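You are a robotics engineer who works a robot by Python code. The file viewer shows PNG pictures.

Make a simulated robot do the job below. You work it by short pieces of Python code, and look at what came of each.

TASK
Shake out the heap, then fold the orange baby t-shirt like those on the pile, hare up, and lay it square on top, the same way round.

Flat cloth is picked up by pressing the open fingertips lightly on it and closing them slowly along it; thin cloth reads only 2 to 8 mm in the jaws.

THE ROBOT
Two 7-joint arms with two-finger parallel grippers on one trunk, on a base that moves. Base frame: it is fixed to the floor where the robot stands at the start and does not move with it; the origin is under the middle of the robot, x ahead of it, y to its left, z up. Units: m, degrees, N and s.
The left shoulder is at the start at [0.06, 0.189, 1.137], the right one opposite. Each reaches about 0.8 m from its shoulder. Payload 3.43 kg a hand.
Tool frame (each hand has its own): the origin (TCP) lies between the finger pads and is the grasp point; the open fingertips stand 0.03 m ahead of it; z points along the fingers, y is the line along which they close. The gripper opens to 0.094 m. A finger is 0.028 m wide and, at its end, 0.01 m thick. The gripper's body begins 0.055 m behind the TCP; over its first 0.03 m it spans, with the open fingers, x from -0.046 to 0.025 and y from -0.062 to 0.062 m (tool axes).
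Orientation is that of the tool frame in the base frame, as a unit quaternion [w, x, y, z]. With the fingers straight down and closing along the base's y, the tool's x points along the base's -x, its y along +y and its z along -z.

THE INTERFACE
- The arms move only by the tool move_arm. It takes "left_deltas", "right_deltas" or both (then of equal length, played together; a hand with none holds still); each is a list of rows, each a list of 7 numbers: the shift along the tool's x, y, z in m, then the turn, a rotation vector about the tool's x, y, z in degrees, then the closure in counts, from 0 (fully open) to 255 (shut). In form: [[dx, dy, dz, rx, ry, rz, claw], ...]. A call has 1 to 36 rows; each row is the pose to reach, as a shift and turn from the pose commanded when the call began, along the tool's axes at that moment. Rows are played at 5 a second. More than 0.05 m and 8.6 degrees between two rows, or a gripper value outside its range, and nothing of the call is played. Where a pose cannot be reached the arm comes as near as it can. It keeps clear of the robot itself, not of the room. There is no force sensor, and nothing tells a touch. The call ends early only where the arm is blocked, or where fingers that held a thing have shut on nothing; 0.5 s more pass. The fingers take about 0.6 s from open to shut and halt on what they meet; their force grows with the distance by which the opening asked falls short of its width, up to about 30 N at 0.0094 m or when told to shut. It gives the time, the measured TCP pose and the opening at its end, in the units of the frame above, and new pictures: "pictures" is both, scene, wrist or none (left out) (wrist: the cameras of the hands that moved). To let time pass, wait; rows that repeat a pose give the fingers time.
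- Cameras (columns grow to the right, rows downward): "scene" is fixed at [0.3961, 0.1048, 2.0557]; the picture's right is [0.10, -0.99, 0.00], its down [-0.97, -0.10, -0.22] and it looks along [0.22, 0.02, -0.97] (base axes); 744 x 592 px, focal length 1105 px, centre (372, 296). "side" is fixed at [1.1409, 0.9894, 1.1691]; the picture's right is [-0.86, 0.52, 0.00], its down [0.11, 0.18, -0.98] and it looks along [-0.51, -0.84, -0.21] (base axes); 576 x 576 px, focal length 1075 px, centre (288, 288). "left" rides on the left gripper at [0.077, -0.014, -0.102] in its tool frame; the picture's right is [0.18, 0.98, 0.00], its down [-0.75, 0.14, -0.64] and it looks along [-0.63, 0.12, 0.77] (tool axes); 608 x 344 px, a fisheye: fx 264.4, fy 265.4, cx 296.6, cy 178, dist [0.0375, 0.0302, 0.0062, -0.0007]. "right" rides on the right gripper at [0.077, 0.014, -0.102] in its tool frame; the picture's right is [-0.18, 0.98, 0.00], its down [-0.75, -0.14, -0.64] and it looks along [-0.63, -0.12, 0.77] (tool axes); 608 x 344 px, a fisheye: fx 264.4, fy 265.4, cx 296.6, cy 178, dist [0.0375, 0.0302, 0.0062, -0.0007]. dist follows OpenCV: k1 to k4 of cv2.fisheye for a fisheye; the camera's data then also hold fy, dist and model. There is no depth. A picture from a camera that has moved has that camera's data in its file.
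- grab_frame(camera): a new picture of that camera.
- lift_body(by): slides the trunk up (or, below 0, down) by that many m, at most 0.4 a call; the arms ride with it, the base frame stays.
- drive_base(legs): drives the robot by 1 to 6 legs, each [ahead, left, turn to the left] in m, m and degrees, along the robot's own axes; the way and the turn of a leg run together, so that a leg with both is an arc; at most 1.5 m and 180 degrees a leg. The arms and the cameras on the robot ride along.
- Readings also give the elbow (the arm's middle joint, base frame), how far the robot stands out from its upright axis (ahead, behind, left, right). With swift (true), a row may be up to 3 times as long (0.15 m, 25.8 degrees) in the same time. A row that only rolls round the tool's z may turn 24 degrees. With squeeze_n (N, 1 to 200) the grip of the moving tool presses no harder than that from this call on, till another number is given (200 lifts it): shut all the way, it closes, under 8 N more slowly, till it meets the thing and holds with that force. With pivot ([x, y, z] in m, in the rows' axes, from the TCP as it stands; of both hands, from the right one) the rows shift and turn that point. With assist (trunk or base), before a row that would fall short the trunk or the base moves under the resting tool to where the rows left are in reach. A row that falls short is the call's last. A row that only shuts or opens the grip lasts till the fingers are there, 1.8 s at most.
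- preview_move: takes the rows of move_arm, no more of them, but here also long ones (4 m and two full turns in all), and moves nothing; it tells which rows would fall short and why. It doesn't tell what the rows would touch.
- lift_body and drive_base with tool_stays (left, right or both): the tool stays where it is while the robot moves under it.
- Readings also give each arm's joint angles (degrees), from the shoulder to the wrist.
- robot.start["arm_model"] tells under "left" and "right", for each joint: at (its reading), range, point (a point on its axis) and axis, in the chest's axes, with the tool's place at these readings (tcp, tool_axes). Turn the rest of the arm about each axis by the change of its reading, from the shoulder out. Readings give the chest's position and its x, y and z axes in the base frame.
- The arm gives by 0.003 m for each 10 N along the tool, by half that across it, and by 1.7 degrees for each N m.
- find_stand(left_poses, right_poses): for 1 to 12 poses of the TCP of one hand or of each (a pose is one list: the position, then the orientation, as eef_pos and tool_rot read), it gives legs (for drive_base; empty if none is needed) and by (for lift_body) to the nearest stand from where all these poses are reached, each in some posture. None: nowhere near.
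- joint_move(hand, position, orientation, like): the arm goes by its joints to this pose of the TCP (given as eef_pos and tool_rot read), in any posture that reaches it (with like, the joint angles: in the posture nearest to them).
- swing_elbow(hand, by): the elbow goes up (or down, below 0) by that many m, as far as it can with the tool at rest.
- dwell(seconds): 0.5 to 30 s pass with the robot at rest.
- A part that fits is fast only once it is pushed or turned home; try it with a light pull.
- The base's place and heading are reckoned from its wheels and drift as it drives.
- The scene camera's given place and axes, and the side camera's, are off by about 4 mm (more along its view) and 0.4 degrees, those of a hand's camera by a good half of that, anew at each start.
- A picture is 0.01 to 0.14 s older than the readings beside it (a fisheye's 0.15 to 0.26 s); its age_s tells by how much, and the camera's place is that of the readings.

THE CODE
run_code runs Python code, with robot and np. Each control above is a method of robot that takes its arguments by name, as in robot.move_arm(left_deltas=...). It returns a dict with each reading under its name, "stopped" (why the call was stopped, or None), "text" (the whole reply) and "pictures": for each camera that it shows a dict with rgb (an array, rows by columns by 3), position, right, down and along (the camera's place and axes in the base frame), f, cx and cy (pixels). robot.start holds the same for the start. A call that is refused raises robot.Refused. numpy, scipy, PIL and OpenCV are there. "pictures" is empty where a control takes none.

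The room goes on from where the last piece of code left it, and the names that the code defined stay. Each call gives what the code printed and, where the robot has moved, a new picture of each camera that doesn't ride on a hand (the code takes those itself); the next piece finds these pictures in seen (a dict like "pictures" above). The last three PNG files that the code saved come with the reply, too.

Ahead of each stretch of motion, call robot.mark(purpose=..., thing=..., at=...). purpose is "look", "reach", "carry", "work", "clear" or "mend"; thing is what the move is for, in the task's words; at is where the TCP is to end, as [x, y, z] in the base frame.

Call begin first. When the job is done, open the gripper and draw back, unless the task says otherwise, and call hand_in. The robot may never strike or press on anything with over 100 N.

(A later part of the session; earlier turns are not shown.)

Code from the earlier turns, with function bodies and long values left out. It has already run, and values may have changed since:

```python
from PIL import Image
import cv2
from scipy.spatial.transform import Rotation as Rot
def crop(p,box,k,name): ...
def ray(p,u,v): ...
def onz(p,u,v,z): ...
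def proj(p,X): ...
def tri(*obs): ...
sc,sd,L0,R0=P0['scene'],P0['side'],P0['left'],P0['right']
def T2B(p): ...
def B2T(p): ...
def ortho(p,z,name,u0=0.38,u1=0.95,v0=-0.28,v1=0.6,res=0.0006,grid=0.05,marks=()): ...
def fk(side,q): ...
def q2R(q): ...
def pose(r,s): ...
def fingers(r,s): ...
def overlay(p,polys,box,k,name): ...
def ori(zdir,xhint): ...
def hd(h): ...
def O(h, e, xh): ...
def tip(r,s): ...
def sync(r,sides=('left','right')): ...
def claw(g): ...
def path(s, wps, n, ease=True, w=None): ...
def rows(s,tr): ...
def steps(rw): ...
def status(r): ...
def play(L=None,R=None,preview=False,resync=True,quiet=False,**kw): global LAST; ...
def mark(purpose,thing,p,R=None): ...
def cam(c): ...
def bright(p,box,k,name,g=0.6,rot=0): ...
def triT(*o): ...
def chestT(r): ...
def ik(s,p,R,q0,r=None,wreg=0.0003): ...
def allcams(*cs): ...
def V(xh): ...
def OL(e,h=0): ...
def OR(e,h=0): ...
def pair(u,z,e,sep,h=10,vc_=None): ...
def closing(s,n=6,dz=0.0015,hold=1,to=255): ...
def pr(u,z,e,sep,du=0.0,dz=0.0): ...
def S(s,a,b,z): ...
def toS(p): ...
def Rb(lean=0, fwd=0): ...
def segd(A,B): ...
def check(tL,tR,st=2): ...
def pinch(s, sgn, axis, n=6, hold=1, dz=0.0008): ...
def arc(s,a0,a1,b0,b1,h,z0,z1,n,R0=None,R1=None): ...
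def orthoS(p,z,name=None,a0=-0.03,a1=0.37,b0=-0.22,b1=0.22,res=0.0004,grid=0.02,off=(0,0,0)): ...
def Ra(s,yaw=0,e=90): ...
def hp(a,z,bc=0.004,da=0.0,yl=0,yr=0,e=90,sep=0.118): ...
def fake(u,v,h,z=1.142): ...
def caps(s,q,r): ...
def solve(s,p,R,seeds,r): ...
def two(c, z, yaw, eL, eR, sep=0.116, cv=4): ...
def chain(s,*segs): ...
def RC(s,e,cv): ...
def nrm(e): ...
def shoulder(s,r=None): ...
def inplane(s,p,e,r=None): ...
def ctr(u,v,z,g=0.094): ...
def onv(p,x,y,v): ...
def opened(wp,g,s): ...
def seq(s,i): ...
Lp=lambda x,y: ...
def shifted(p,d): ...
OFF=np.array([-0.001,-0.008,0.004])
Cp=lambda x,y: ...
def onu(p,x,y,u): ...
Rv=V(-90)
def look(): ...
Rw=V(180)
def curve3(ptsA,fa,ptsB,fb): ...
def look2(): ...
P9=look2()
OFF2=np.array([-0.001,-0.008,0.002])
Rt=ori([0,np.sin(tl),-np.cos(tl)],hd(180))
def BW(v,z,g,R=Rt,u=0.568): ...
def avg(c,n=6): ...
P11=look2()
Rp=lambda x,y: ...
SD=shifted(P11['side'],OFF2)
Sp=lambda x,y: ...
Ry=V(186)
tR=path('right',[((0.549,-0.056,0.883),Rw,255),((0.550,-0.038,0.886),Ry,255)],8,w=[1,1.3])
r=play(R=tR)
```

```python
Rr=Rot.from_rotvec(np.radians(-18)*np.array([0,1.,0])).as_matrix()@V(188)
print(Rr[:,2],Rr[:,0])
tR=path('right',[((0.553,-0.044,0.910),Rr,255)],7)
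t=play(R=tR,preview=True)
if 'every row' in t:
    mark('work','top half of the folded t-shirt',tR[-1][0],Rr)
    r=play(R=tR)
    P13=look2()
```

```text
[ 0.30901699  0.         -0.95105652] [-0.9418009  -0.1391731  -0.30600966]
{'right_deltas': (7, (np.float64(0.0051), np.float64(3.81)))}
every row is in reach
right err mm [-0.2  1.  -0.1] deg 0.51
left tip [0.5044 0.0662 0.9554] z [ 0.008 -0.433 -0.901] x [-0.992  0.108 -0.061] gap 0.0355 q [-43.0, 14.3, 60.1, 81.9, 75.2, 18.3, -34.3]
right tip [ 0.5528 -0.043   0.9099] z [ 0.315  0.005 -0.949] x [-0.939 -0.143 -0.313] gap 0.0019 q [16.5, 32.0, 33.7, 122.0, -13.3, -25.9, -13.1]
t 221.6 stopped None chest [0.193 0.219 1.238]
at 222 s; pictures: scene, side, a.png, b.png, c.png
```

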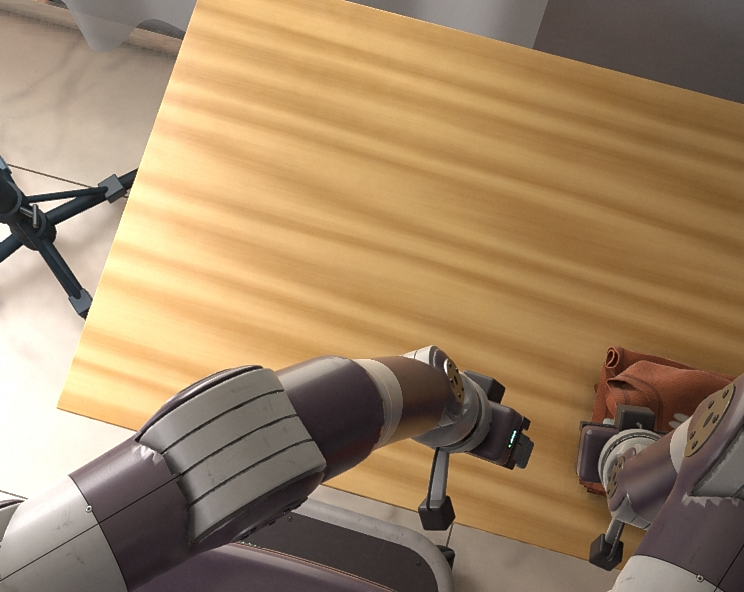

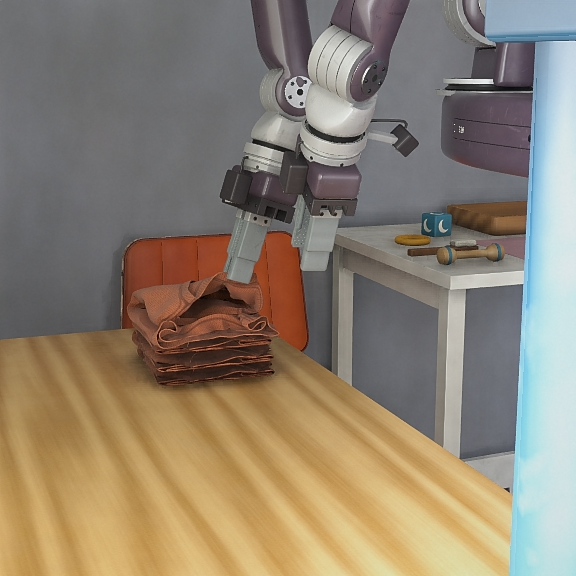

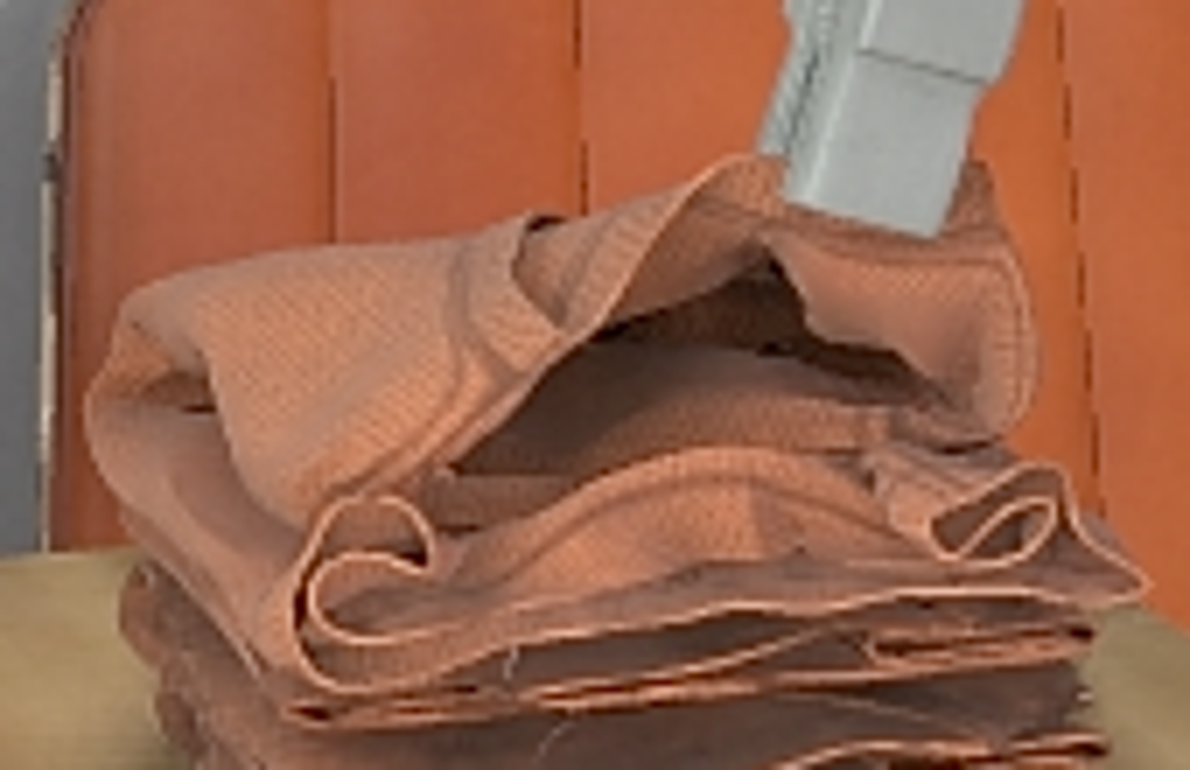

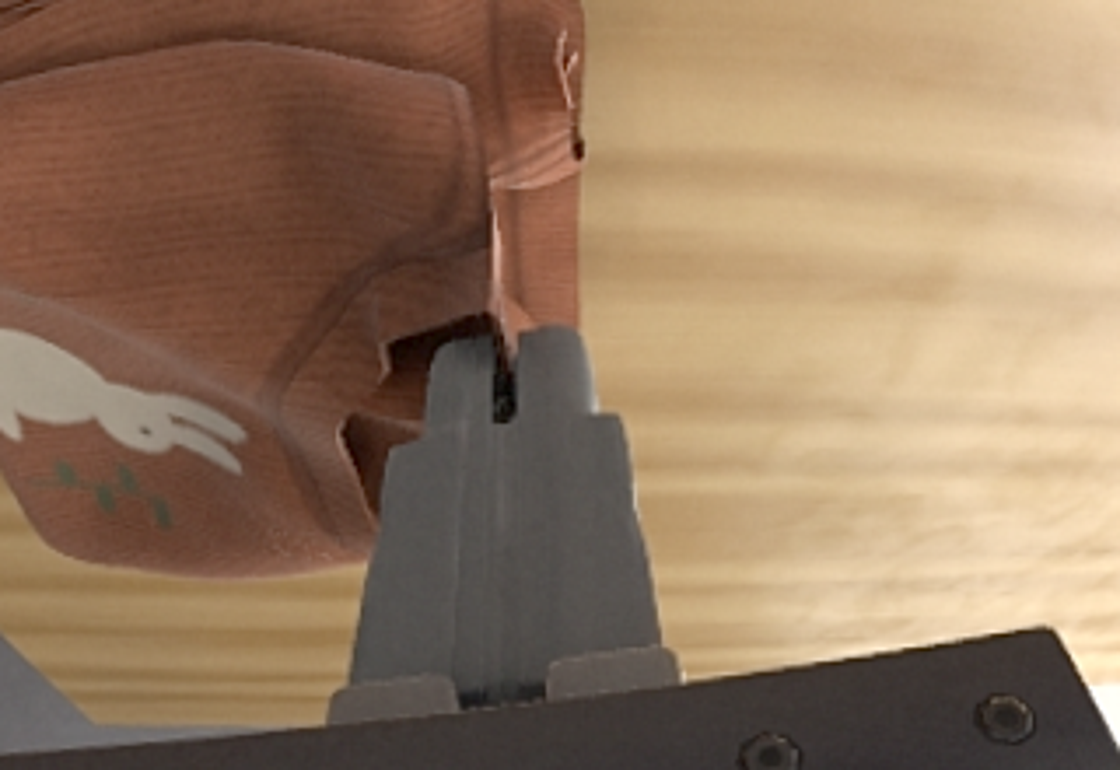

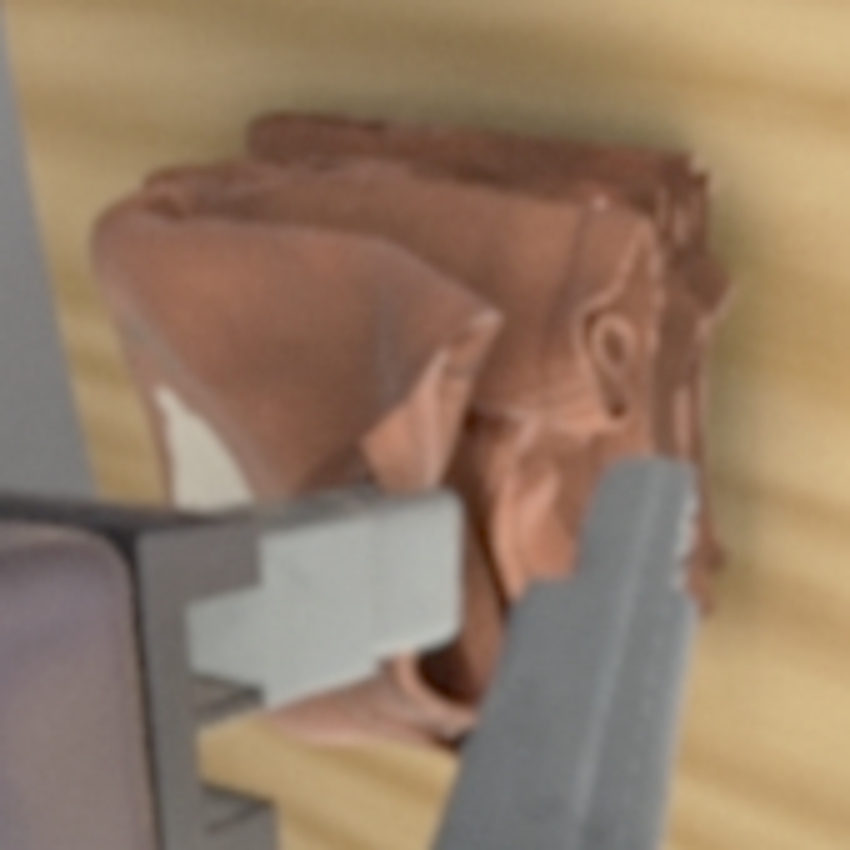

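```python
b=ortho(shifted(P13['scene'],OFF2),0.865,None,0.48,0.68,-0.22,-0.01,0.00035,0.02)
a=ortho(shifted(P9['scene'],OFF2),0.865,None,0.48,0.68,-0.22,-0.01,0.00035,0.02)
Image.fromarray(np.hstack([a,b])).save('a.png')
bright(P13['scene'],(580,330,744,440),7,'b.png',0.7)
bright(P13['right'],(60,0,460,260),3,'c.png',0.7)
```

```text
at 222 s; pictures: a.png, b.png, c.png
```

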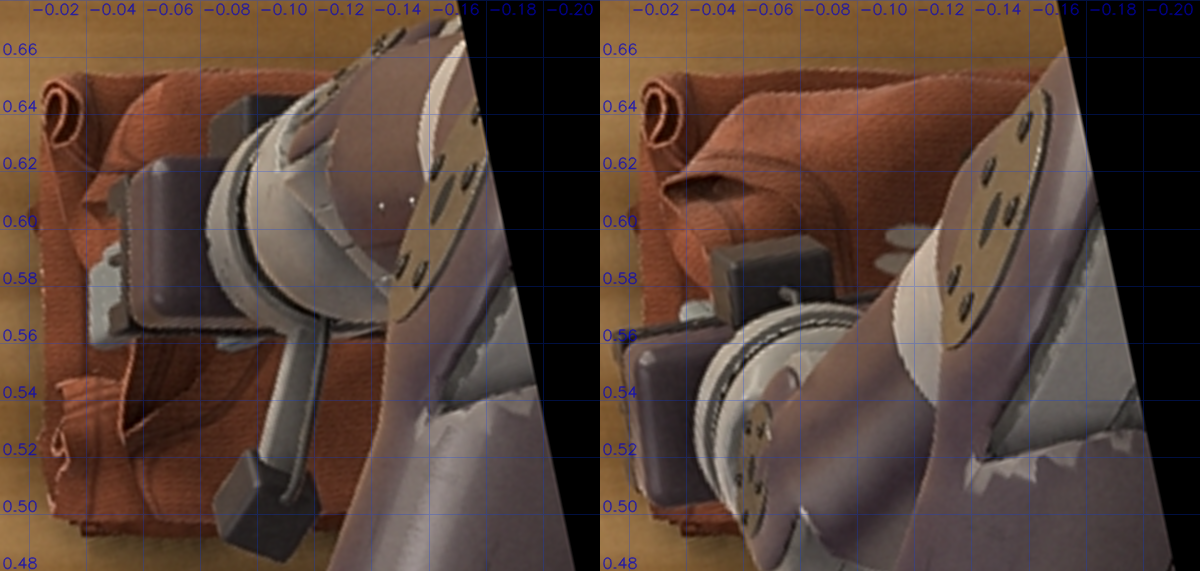

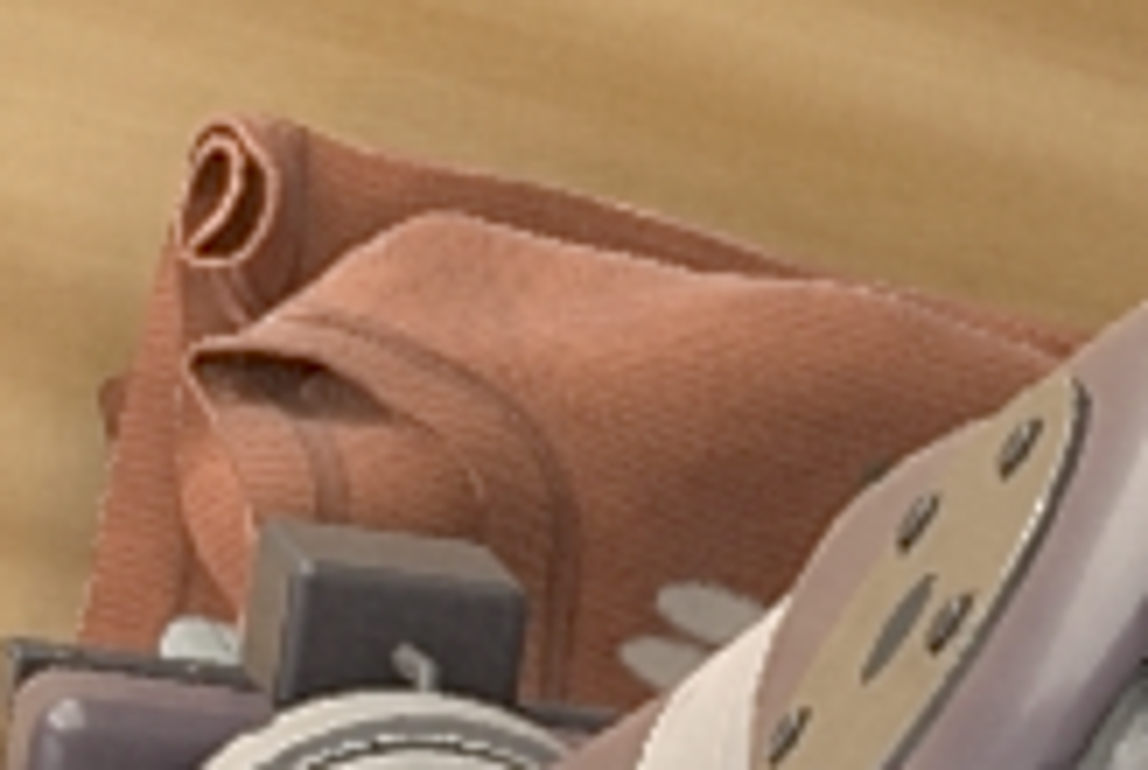

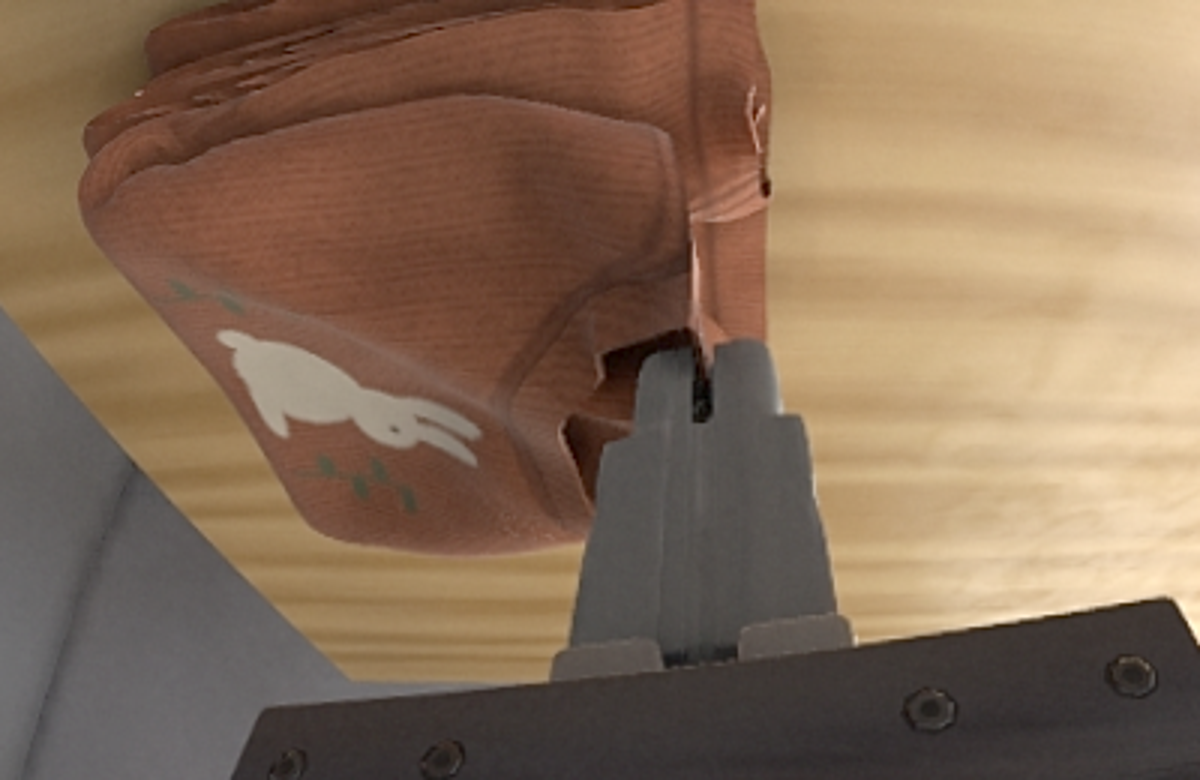

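```python
Rl=Rot.from_rotvec(np.radians(3)*np.array([0,1.,0])).as_matrix()@V(185)
tR=path('right',[((0.546,-0.041,0.896),Rl,255),((0.546,-0.036,0.866),V(184),255)],11,w=[1.3,1])
t=play(R=tR,preview=True)
if 'every row' in t:
    mark('work','top half of the folded t-shirt',tR[-1][0],tR[-1][1])
    r=play(R=tR)
    P14=look2()
```

```text
{'right_deltas': (11, (np.float64(0.009), np.float64(4.5)))}
every row is in reach
right err mm [ 0.  -0.2 -0.2] deg 0.41
left tip [0.5042 0.0667 0.9552] z [ 0.008 -0.433 -0.901] x [-0.992  0.108 -0.061] gap 0.0355 q [-43.0, 13.5, 62.4, 80.0, 74.2, 18.4, -33.2]
right tip [ 0.546  -0.0362  0.8658] z [-0.005 -0.005 -1.   ] x [-0.998 -0.07   0.006] gap 0.0019 q [11.0, 40.3, 34.0, 104.6, -15.3, 1.2, -0.9]
t 224.4 stopped None chest [0.193 0.219 1.241]
at 224 s; pictures: scene, side, a.png, b.png, c.png
```

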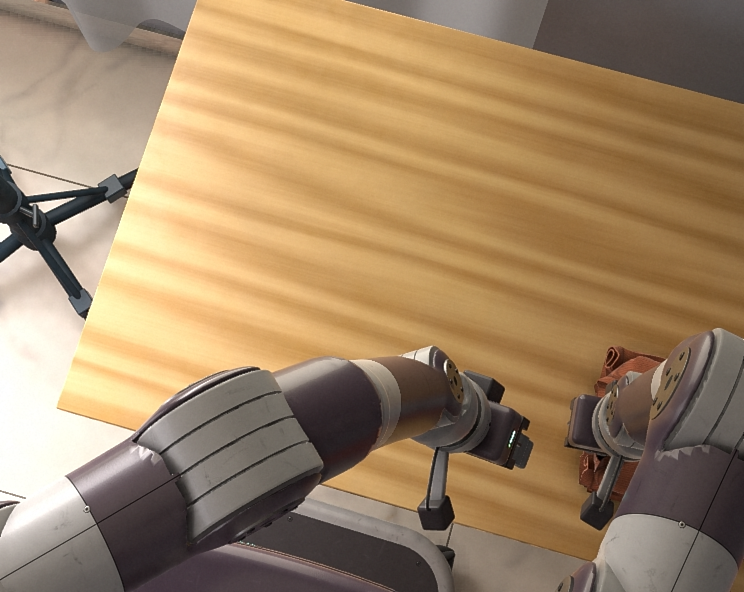

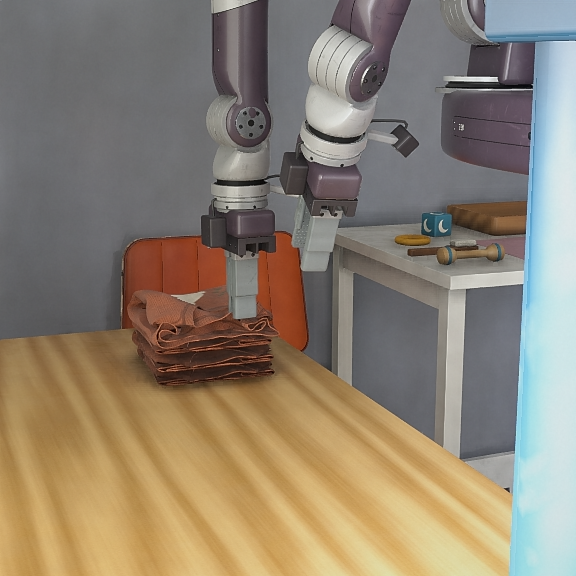

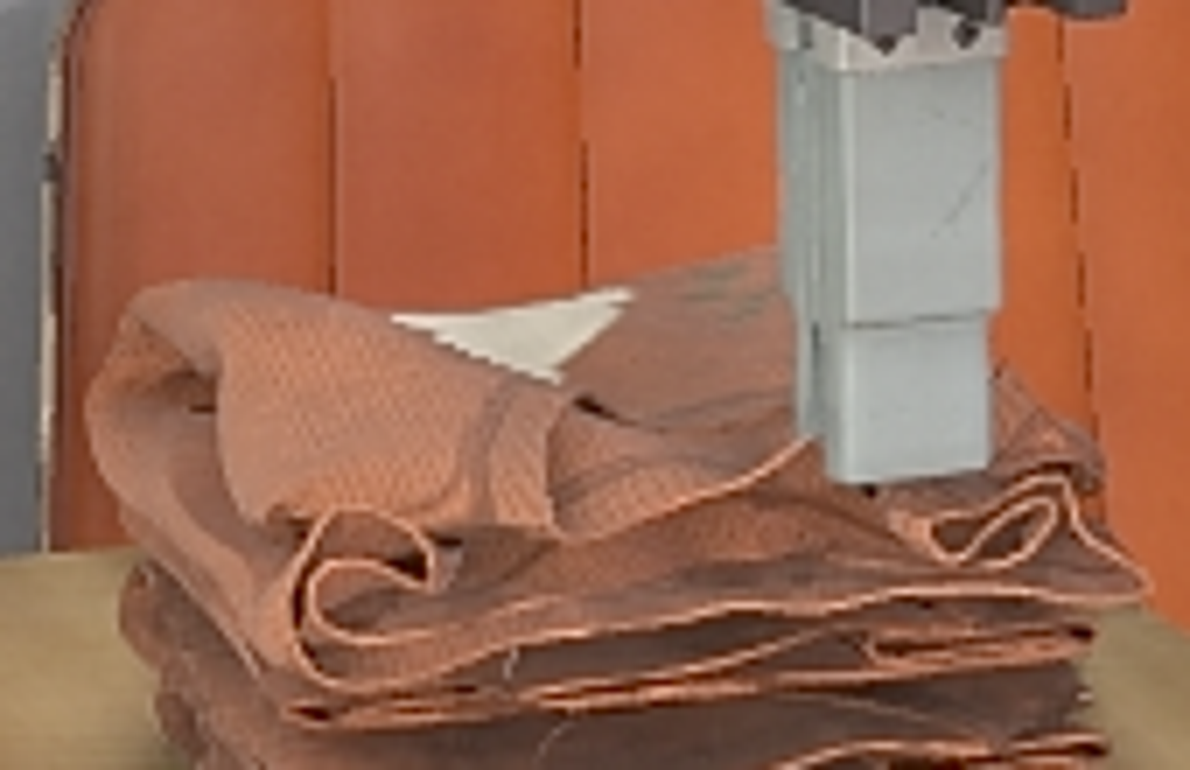

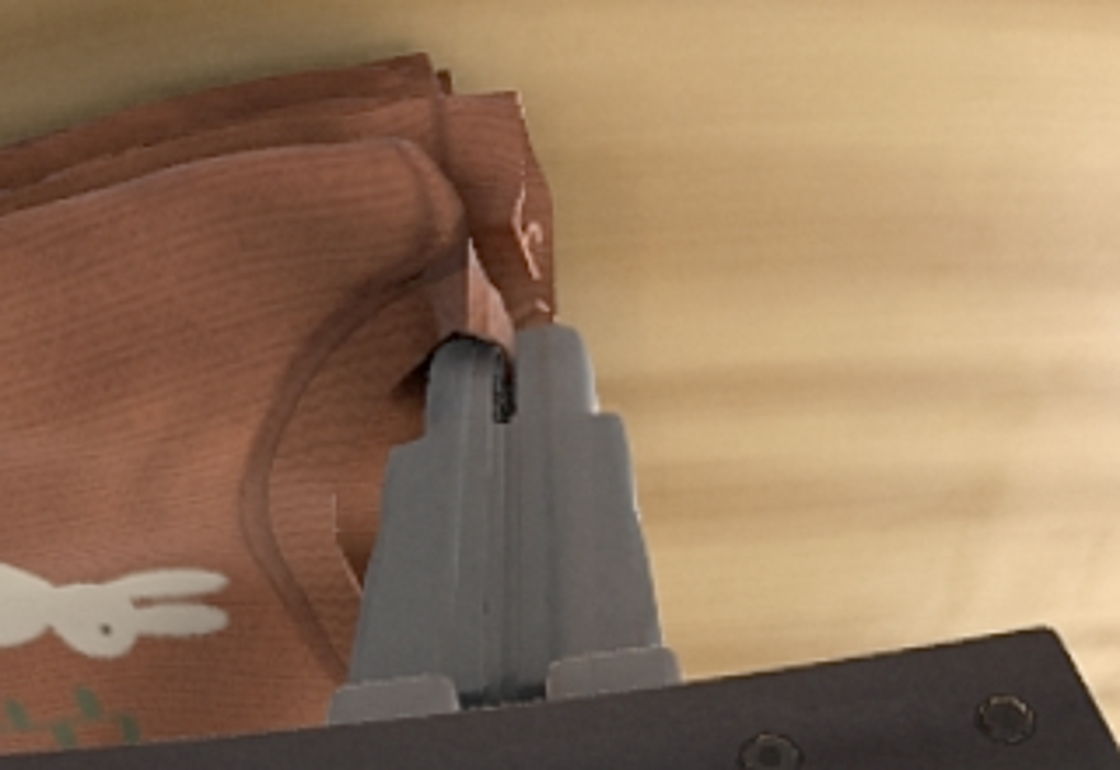

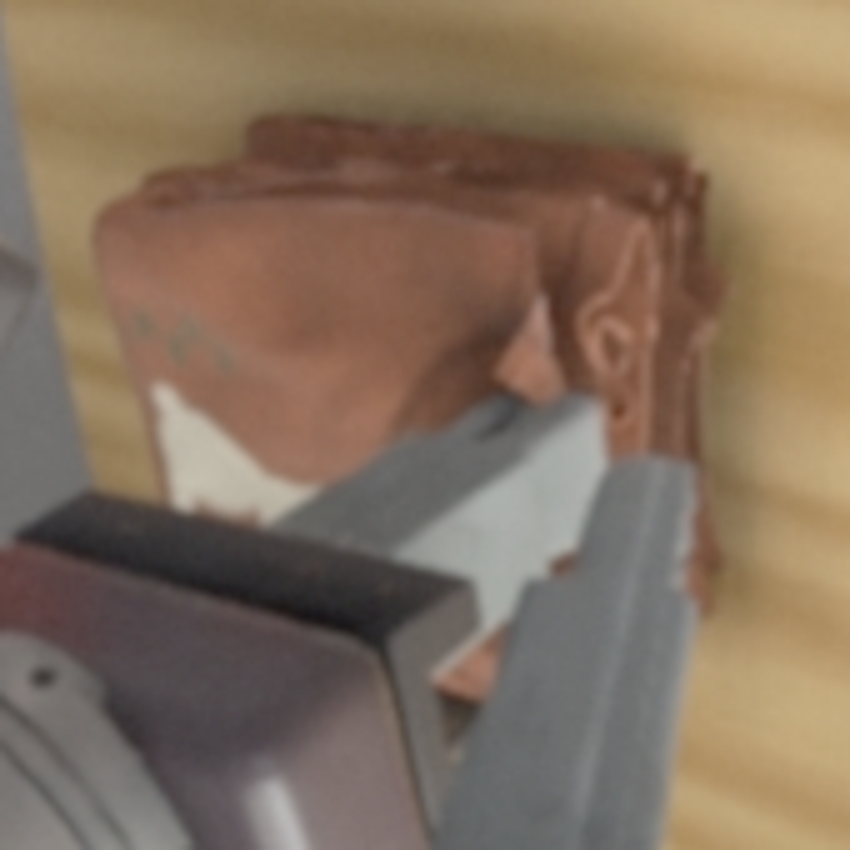

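```python
Rq=V(184)
tR=chain('right',lambda:path('right',[BW(-0.040,0.866,0.03,Rq,0.546)],3,ease=False),
 lambda:path('right',[BW(-0.043,0.895,0.034,Rq,0.547),((0.562,-0.10,0.925),V(-135),claw(0.06)),((0.578,-0.175,0.912),Rv,claw(0.092))],18,w=[2.5,5.5,6]))
t=play(R=tR,preview=True)
if 'every row' in t:
    mark('clear','collar of the folded t-shirt',tR[6][0],tR[6][1])
    r=play(R=tR)
    P15=look()
```

```text
{'right_deltas': (21, (np.float64(0.0168), np.float64(6.77)))}
every row is in reach
right err mm [-0.7 -0.9  0.1] deg 0.51
left tip [0.5041 0.0665 0.9553] z [ 0.008 -0.433 -0.901] x [-0.992  0.108 -0.061] gap 0.0355 q [-43.0, 13.3, 62.6, 80.0, 74.3, 18.4, -33.3]
right tip [ 0.5773 -0.1759  0.9121] z [ 0.007  0.005 -1.   ] x [-0.003 -1.    -0.005] gap 0.091 q [30.9, 58.2, -8.0, 114.1, 1.6, 15.4, -123.5]
t 229.0 stopped None chest [0.193 0.218 1.241]
at 229 s; pictures: scene, side, a.png, b.png, c.png
```

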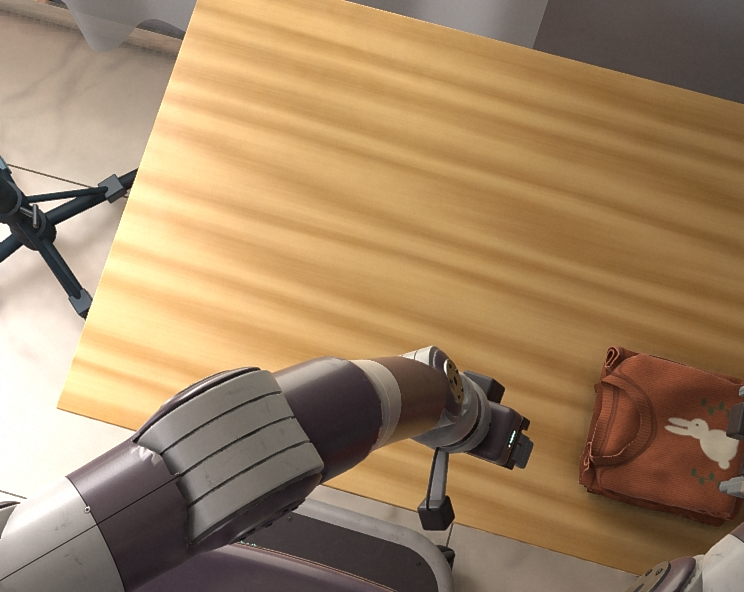

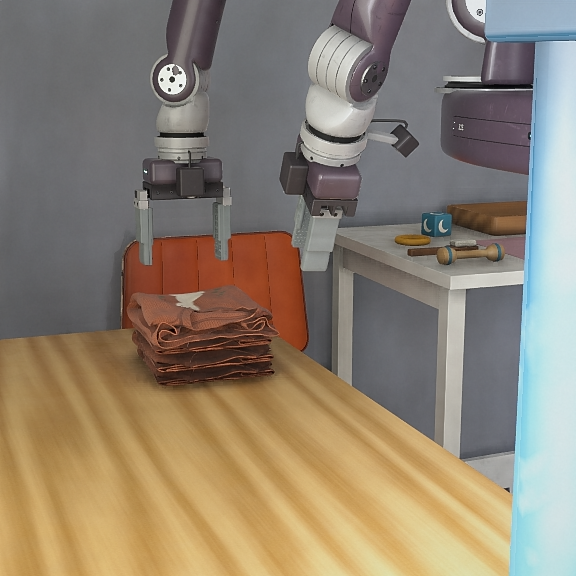

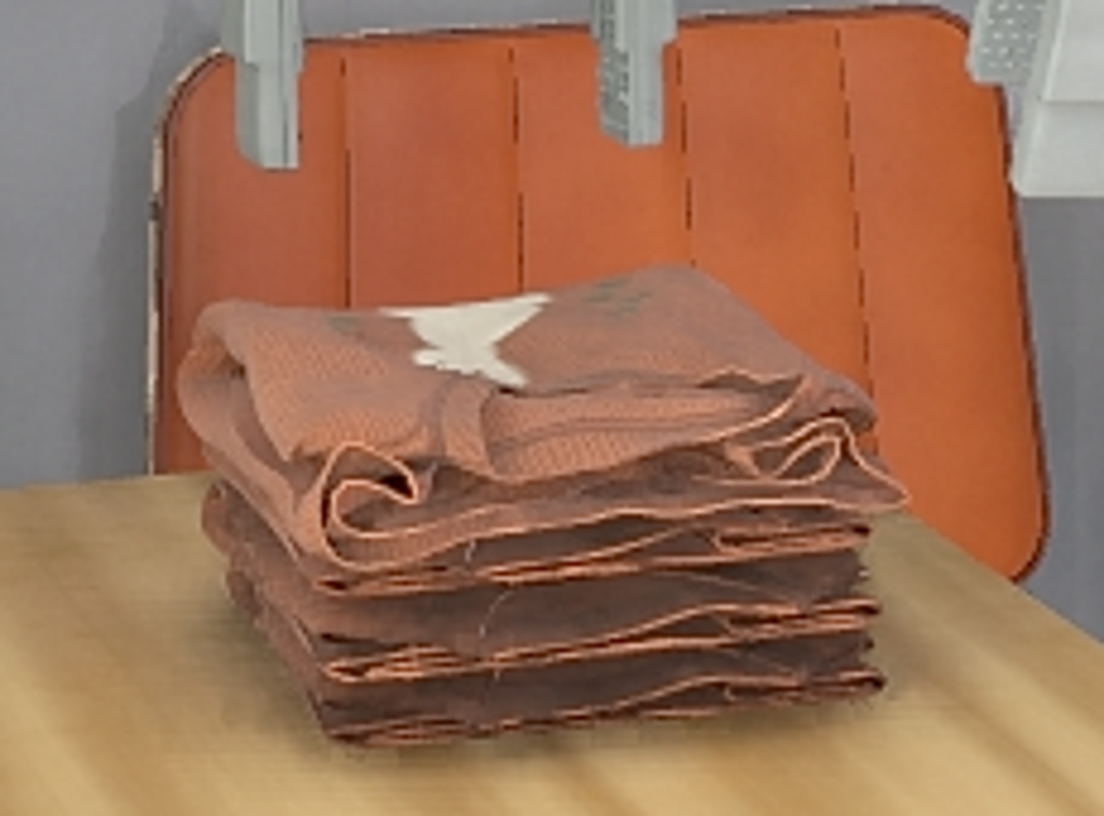

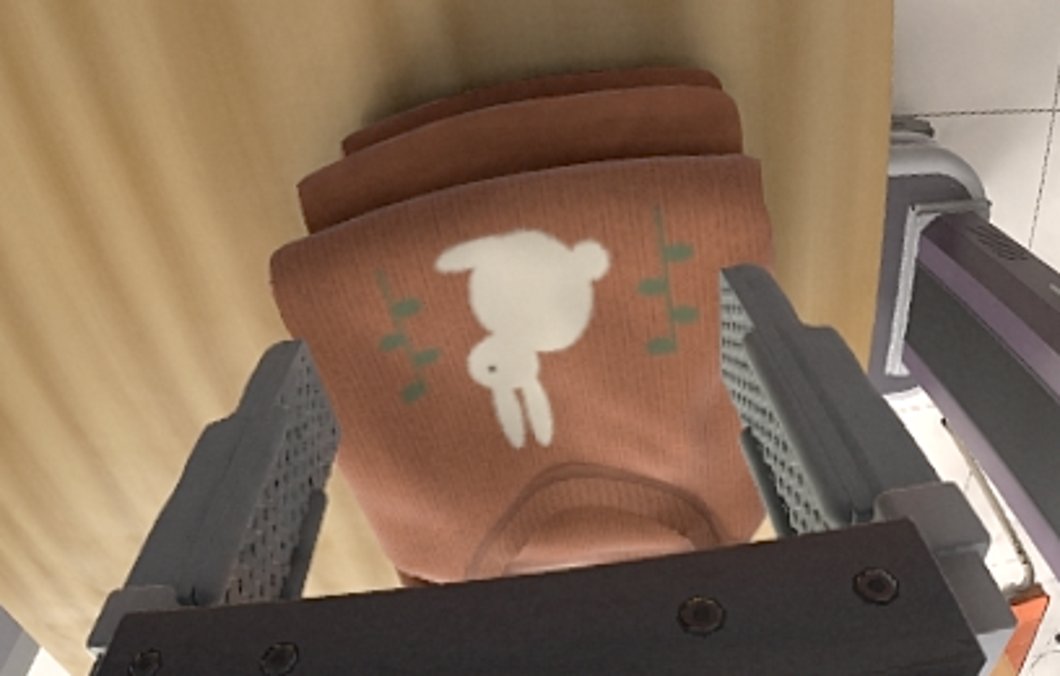

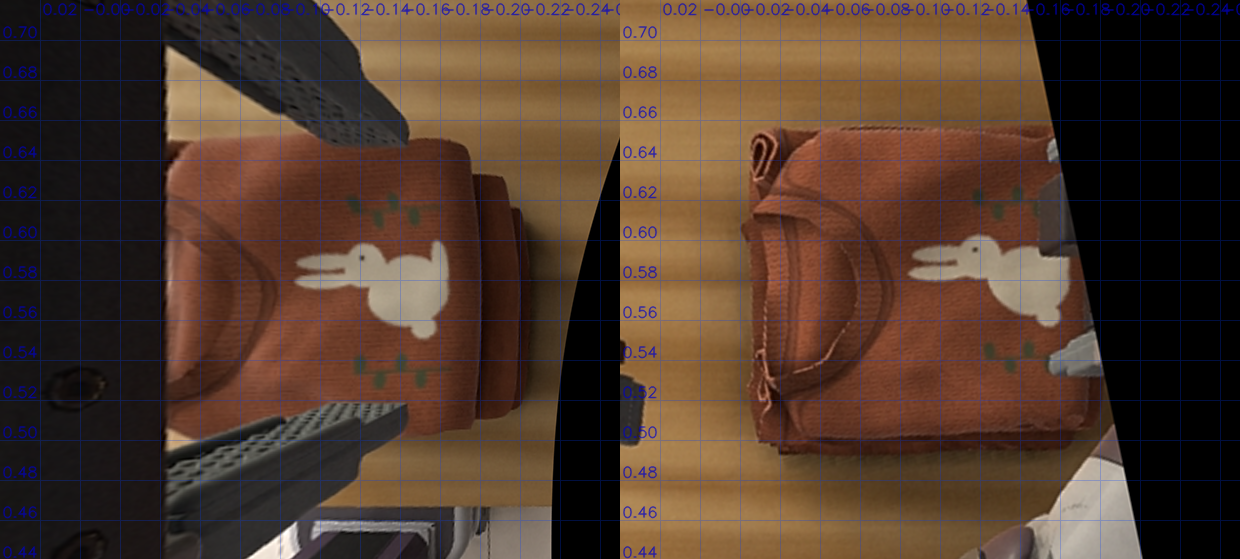

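```python
SC=shifted(P15['scene'],OFF2);SD=shifted(P15['side'],OFF2)
Rp=lambda x,y:(P15['right'],100+x/2.6,y/2.6)
def Co(x,y): return (SC,*proj(shifted(P15['scene'],OFF),T2B([0.72-y*0.0005,0.04-(x-620)*0.0005,0.862]))[0])
Sp=lambda x,y:(SD,90+x/4.8,230+y/4.8)
for n,a,b in [('eye',(492,369),(975,250)),('ear',(518,447),(909,265)),('far leaf1',(414,392),(978,199)),('far leaf2',(427,356),(999,211)),('far leaf3',(392,342),(1018,195)),('near leaf1',(662,346),(989,351)),('near leaf2',(683,314),(1010,365)),('near leaf3',(653,287),(1028,350)),('neck',(570,463),(893,290))]:
    print(n,triT(Rp(*a),Co(*b)))
print('far edge',[onu(*Sp(x,y),0.648) for x,y in [(180,385),(195,335),(225,303),(250,380),(285,455)]])
print('near edge',[onu(*Sp(x,y),0.51) for x,y in [(690,268),(760,320),(820,370),(870,405)]])
bright(P15['scene'],(560,330,744,545),5,'a.png',0.75)
```

```text
eye (array([ 0.5938, -0.1384,  0.8564]), [0.0018, 0.0018])
ear (array([ 0.589 , -0.1054,  0.856 ]), [0.0007, 0.0007])
far leaf1 (array([ 0.6187, -0.1383,  0.8619]), [0.0013, 0.0013])
far leaf2 (array([ 0.6125, -0.1493,  0.8599]), [0.002, 0.002])
far leaf3 (array([ 0.6204, -0.1579,  0.8627]), [0.0015, 0.0015])
near leaf1 (array([ 0.5411, -0.1434,  0.8671]), [0.0024, 0.0024])
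near leaf2 (array([ 0.5342, -0.1537,  0.868 ]), [0.0023, 0.0023])
near leaf3 (array([ 0.542 , -0.163 ,  0.8664]), [0.0022, 0.0022])
neck (array([ 0.574 , -0.0968,  0.8589]), [0.0012, 0.0012])
far edge [array([ 0.648 , -0.2093,  0.8436]), array([ 0.648 , -0.1883,  0.8622]), array([ 0.648 , -0.1508,  0.8788]), array([ 0.648 , -0.1245,  0.8636]), array([ 0.648 , -0.0879,  0.8519])]
near edge [array([ 0.51  , -0.1762,  0.8728]), array([ 0.51  , -0.1161,  0.8704]), array([ 0.51  , -0.0682,  0.867 ]), array([ 0.51  , -0.0304,  0.866 ])]
at 229 s; pictures: a.png
```

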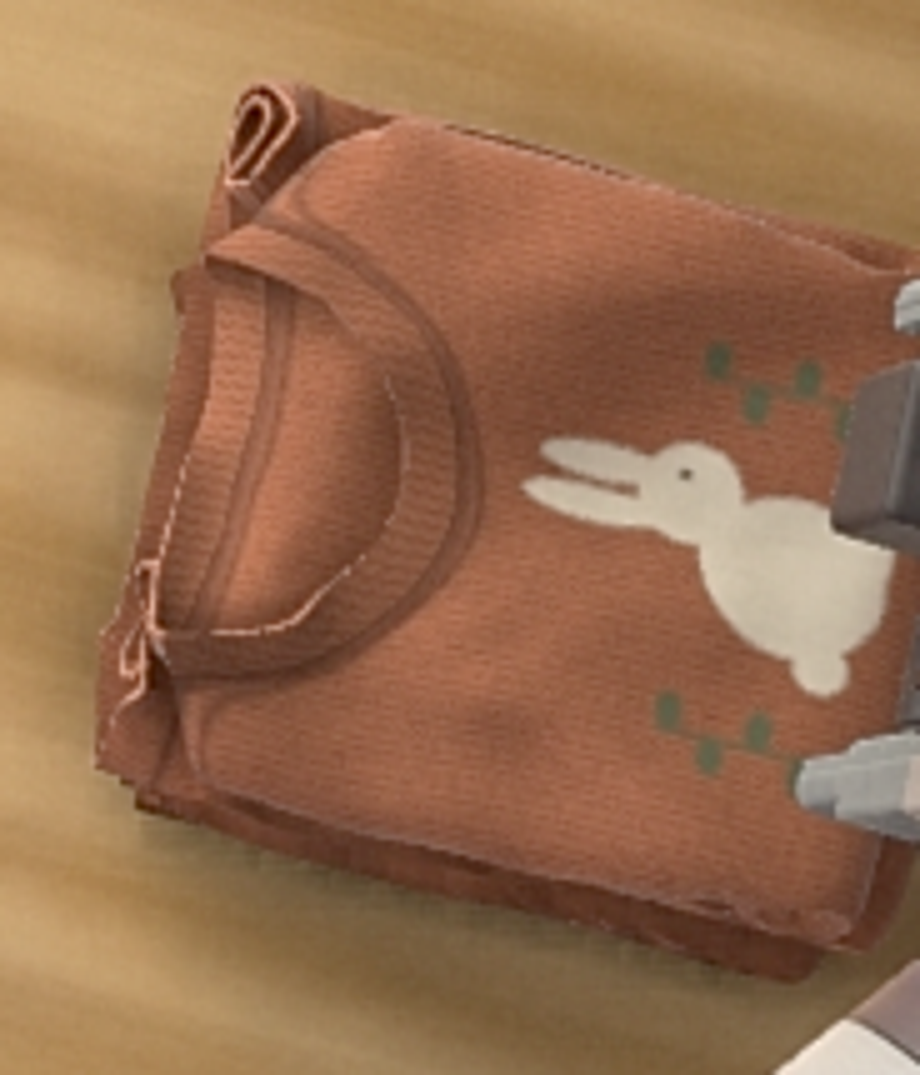

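```python
tR=path('right',[((0.579,-0.163,0.880),Rv,claw(0.094)),((0.579,-0.167,0.858),Rv,claw(0.094))],8,w=[1,1.2])
t=play(R=tR,preview=True)
if 'every row' in t:
    mark('work','fold of the t-shirt',tR[-1][0],Rv)
    r=play(R=tR)
    tR=path('right',[((0.579,-0.168,0.90),Rv,0),((0.55,-0.22,0.99),Rv,0),((0.52,-0.26,1.03),Rv,0)],14,w=[3,4,3])
    tL=path('left',[((0.51,0.17,1.0),ori([0,-0.2,-1],hd(150)),claw(0.07)),((0.53,0.28,1.03),V(120),0)],14,w=[1,1])
    t=play(L=tL,R=tR,preview=True)
    if 'every row' in t:
        mark('clear','folded orange baby t-shirt',tR[-1][0],Rv)
        r=play(L=tL,R=tR)
P16=allcams('scene','side','left','right')
bright(P16['side'],(90,250,320,420),4.8,'a.png',0.8)
bright(P16['right'],(100,0,508,300),2.6,'b.png',0.7)
c=ortho(sc,0.838,None,0.44,0.72,-0.27,0.04,0.0005,0.02)
d=ortho(P16['scene'],0.858,None,0.44,0.72,-0.27,0.04,0.0005,0.02)
Image.fromarray(np.hstack([c,d])).save('c.png')
```

```text
{'right_deltas': (8, (np.float64(0.0134), np.float64(0.19)))}
every row is in reach
right err mm [0.2 0.4 0.2] deg 0.04
left tip [0.504  0.0668 0.9553] z [ 0.008 -0.433 -0.901] x [-0.992  0.108 -0.061] gap 0.0355 q [-43.0, 13.3, 62.6, 80.0, 74.3, 18.4, -33.3]
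right tip [ 0.5792 -0.1666  0.8582] z [ 0.  0. -1.] x [-0.001 -1.     0.   ] gap 0.094 q [29.4, 65.9, -5.5, 109.0, -0.2, 10.4, -120.4]
t 230.9 stopped None chest [0.193 0.219 1.241]
{'left_deltas': (14, (np.float64(0.0193), np.float64(5.65))), 'right_deltas': (14, (np.float64(0.0272), np.float64(0.01)))}
every row is in reach
left err mm [-0.1 -0.6  0.9] deg 0.49
right err mm [0.6 0.5 0.5] deg 0.23
left tip [0.5299 0.2794 1.0309] z [ 0.005  0.006 -1.   ] x [-0.498  0.867  0.003] gap 0.094 q [-24.1, 7.5, 33.8, 112.9, -1.0, 25.6, -33.9]
right tip [ 0.5206 -0.2595  1.0305] z [-0.003 -0.003 -1.   ] x [-0.001 -1.     0.003] gap 0.094 q [45.4, 42.5, -10.9, 115.5, -0.3, 32.7, -136.4]
t 235.1 stopped None chest [0.193 0.219 1.241]
at 235 s; pictures: scene, side, a.png, b.png, c.png
```

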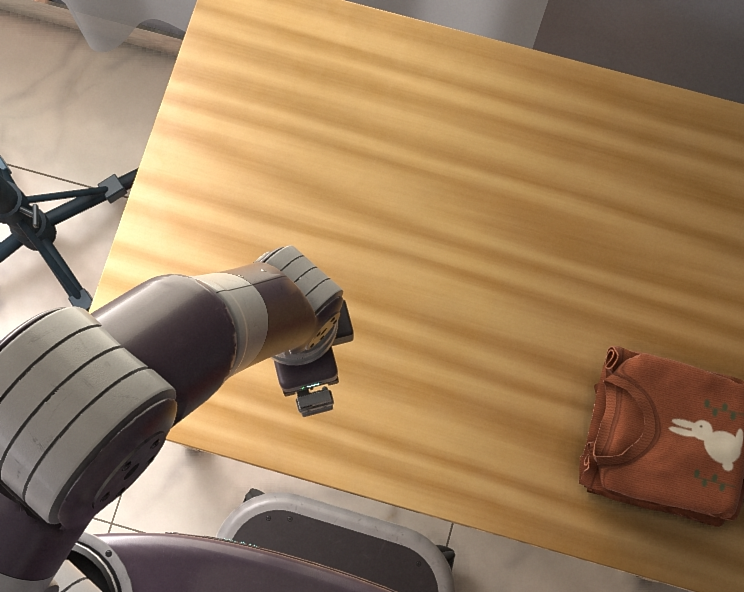

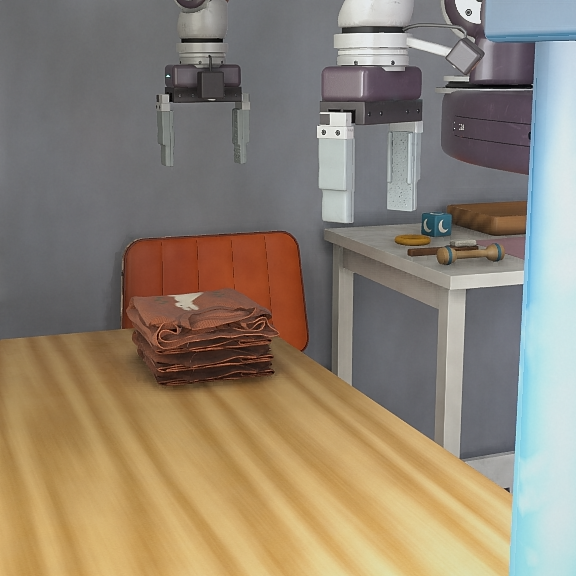

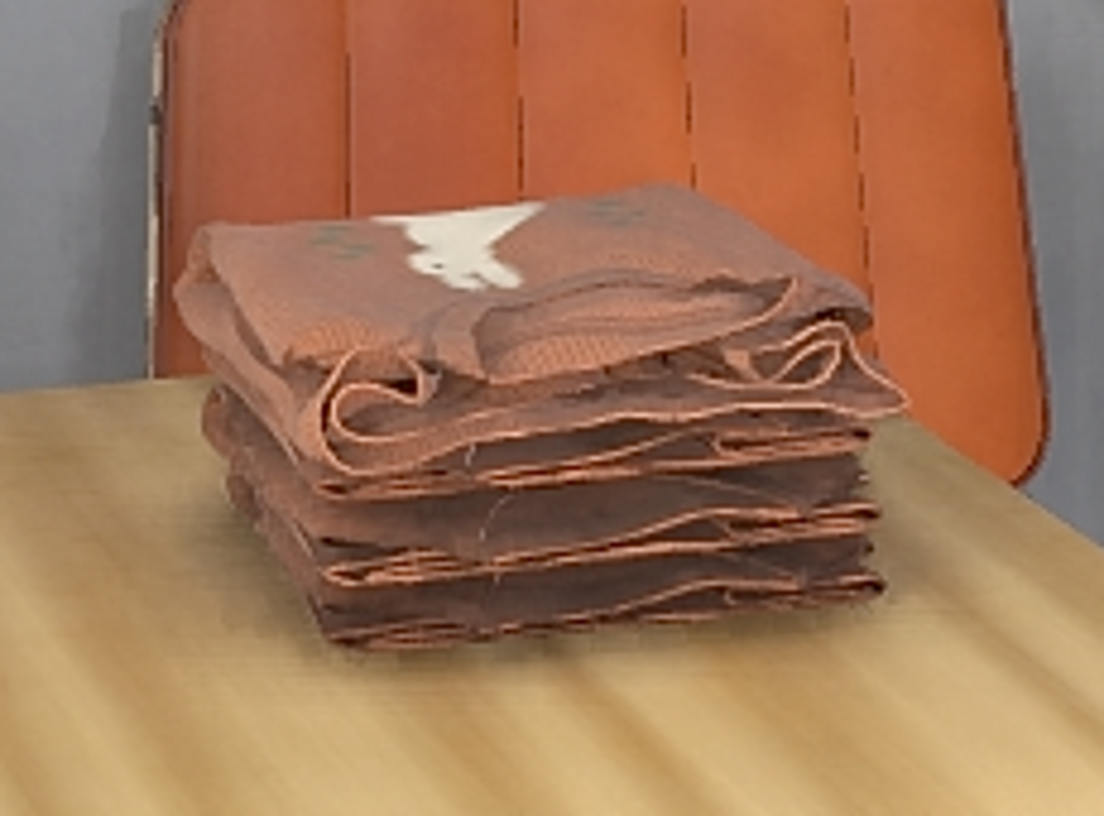

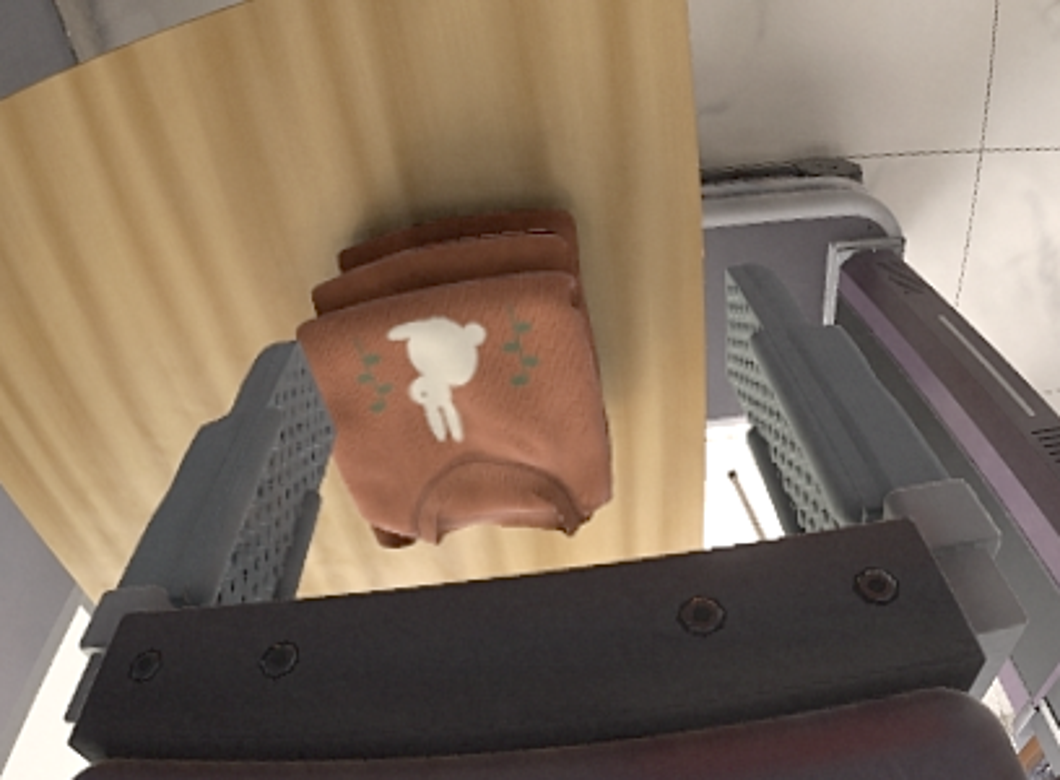

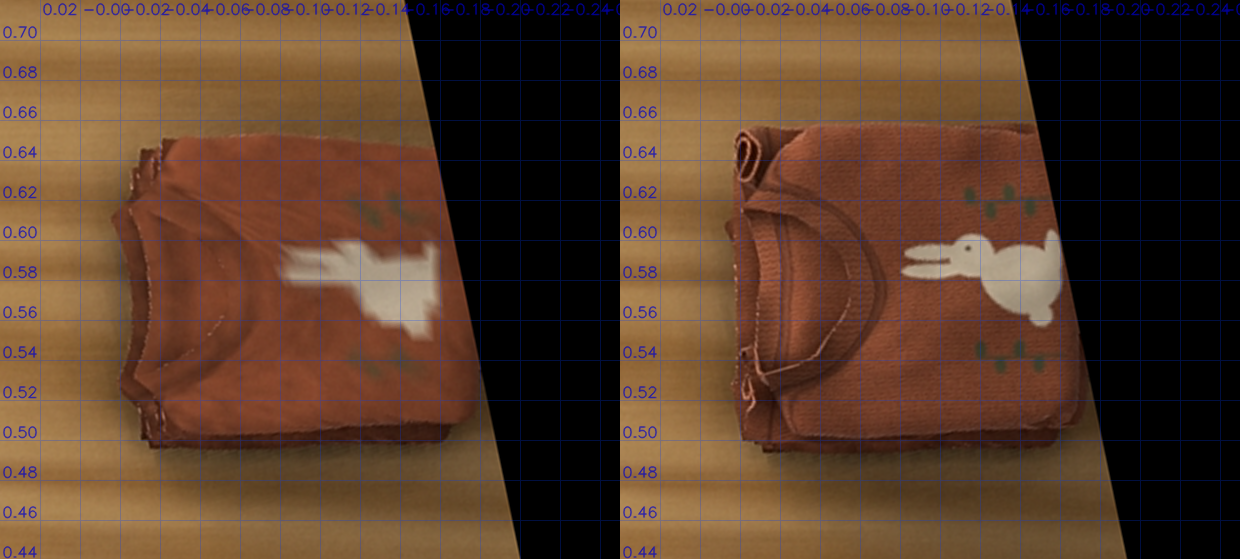

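```python
A=Image.fromarray(sd['rgb']).crop((110,270,300,400)).resize((760,520),Image.BICUBIC)
B=Image.fromarray(P16['side']['rgb']).crop((110,270,300,400)).resize((760,520),Image.BICUBIC)
Image.fromarray(np.vstack([np.array(A),np.array(B)])).save('a.png')
g=lambda p:cv2.cvtColor(np.ascontiguousarray(p['rgb']),cv2.COLOR_RGB2GRAY).astype(np.float32)
tm=g(sd)[358:392,145:280];m=cv2.matchTemplate(g(P16['side'])[348:402,135:290],tm,cv2.TM_CCOEFF_NORMED)
print('pile shift px',np.array(np.unravel_index(m.argmax(),m.shape))-10,m.max())
```

```text
pile shift px [0 0] 0.9755539
at 235 s; pictures: a.png
```

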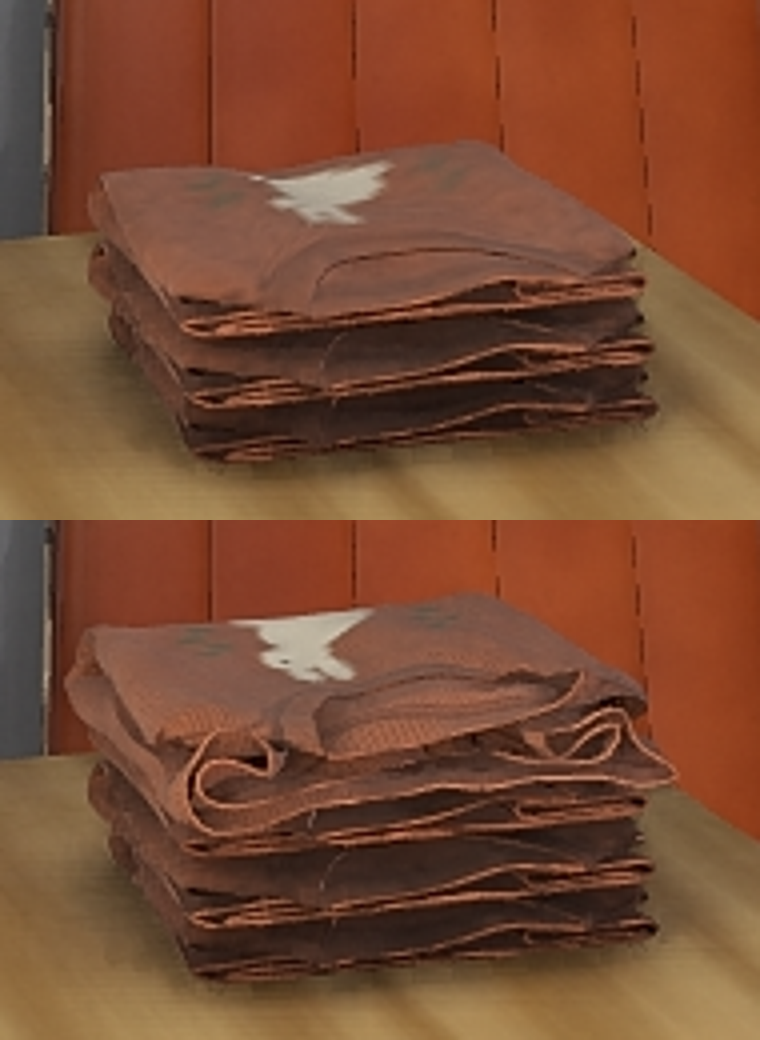

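Request:
hand_in()

```text
Handed in.
```

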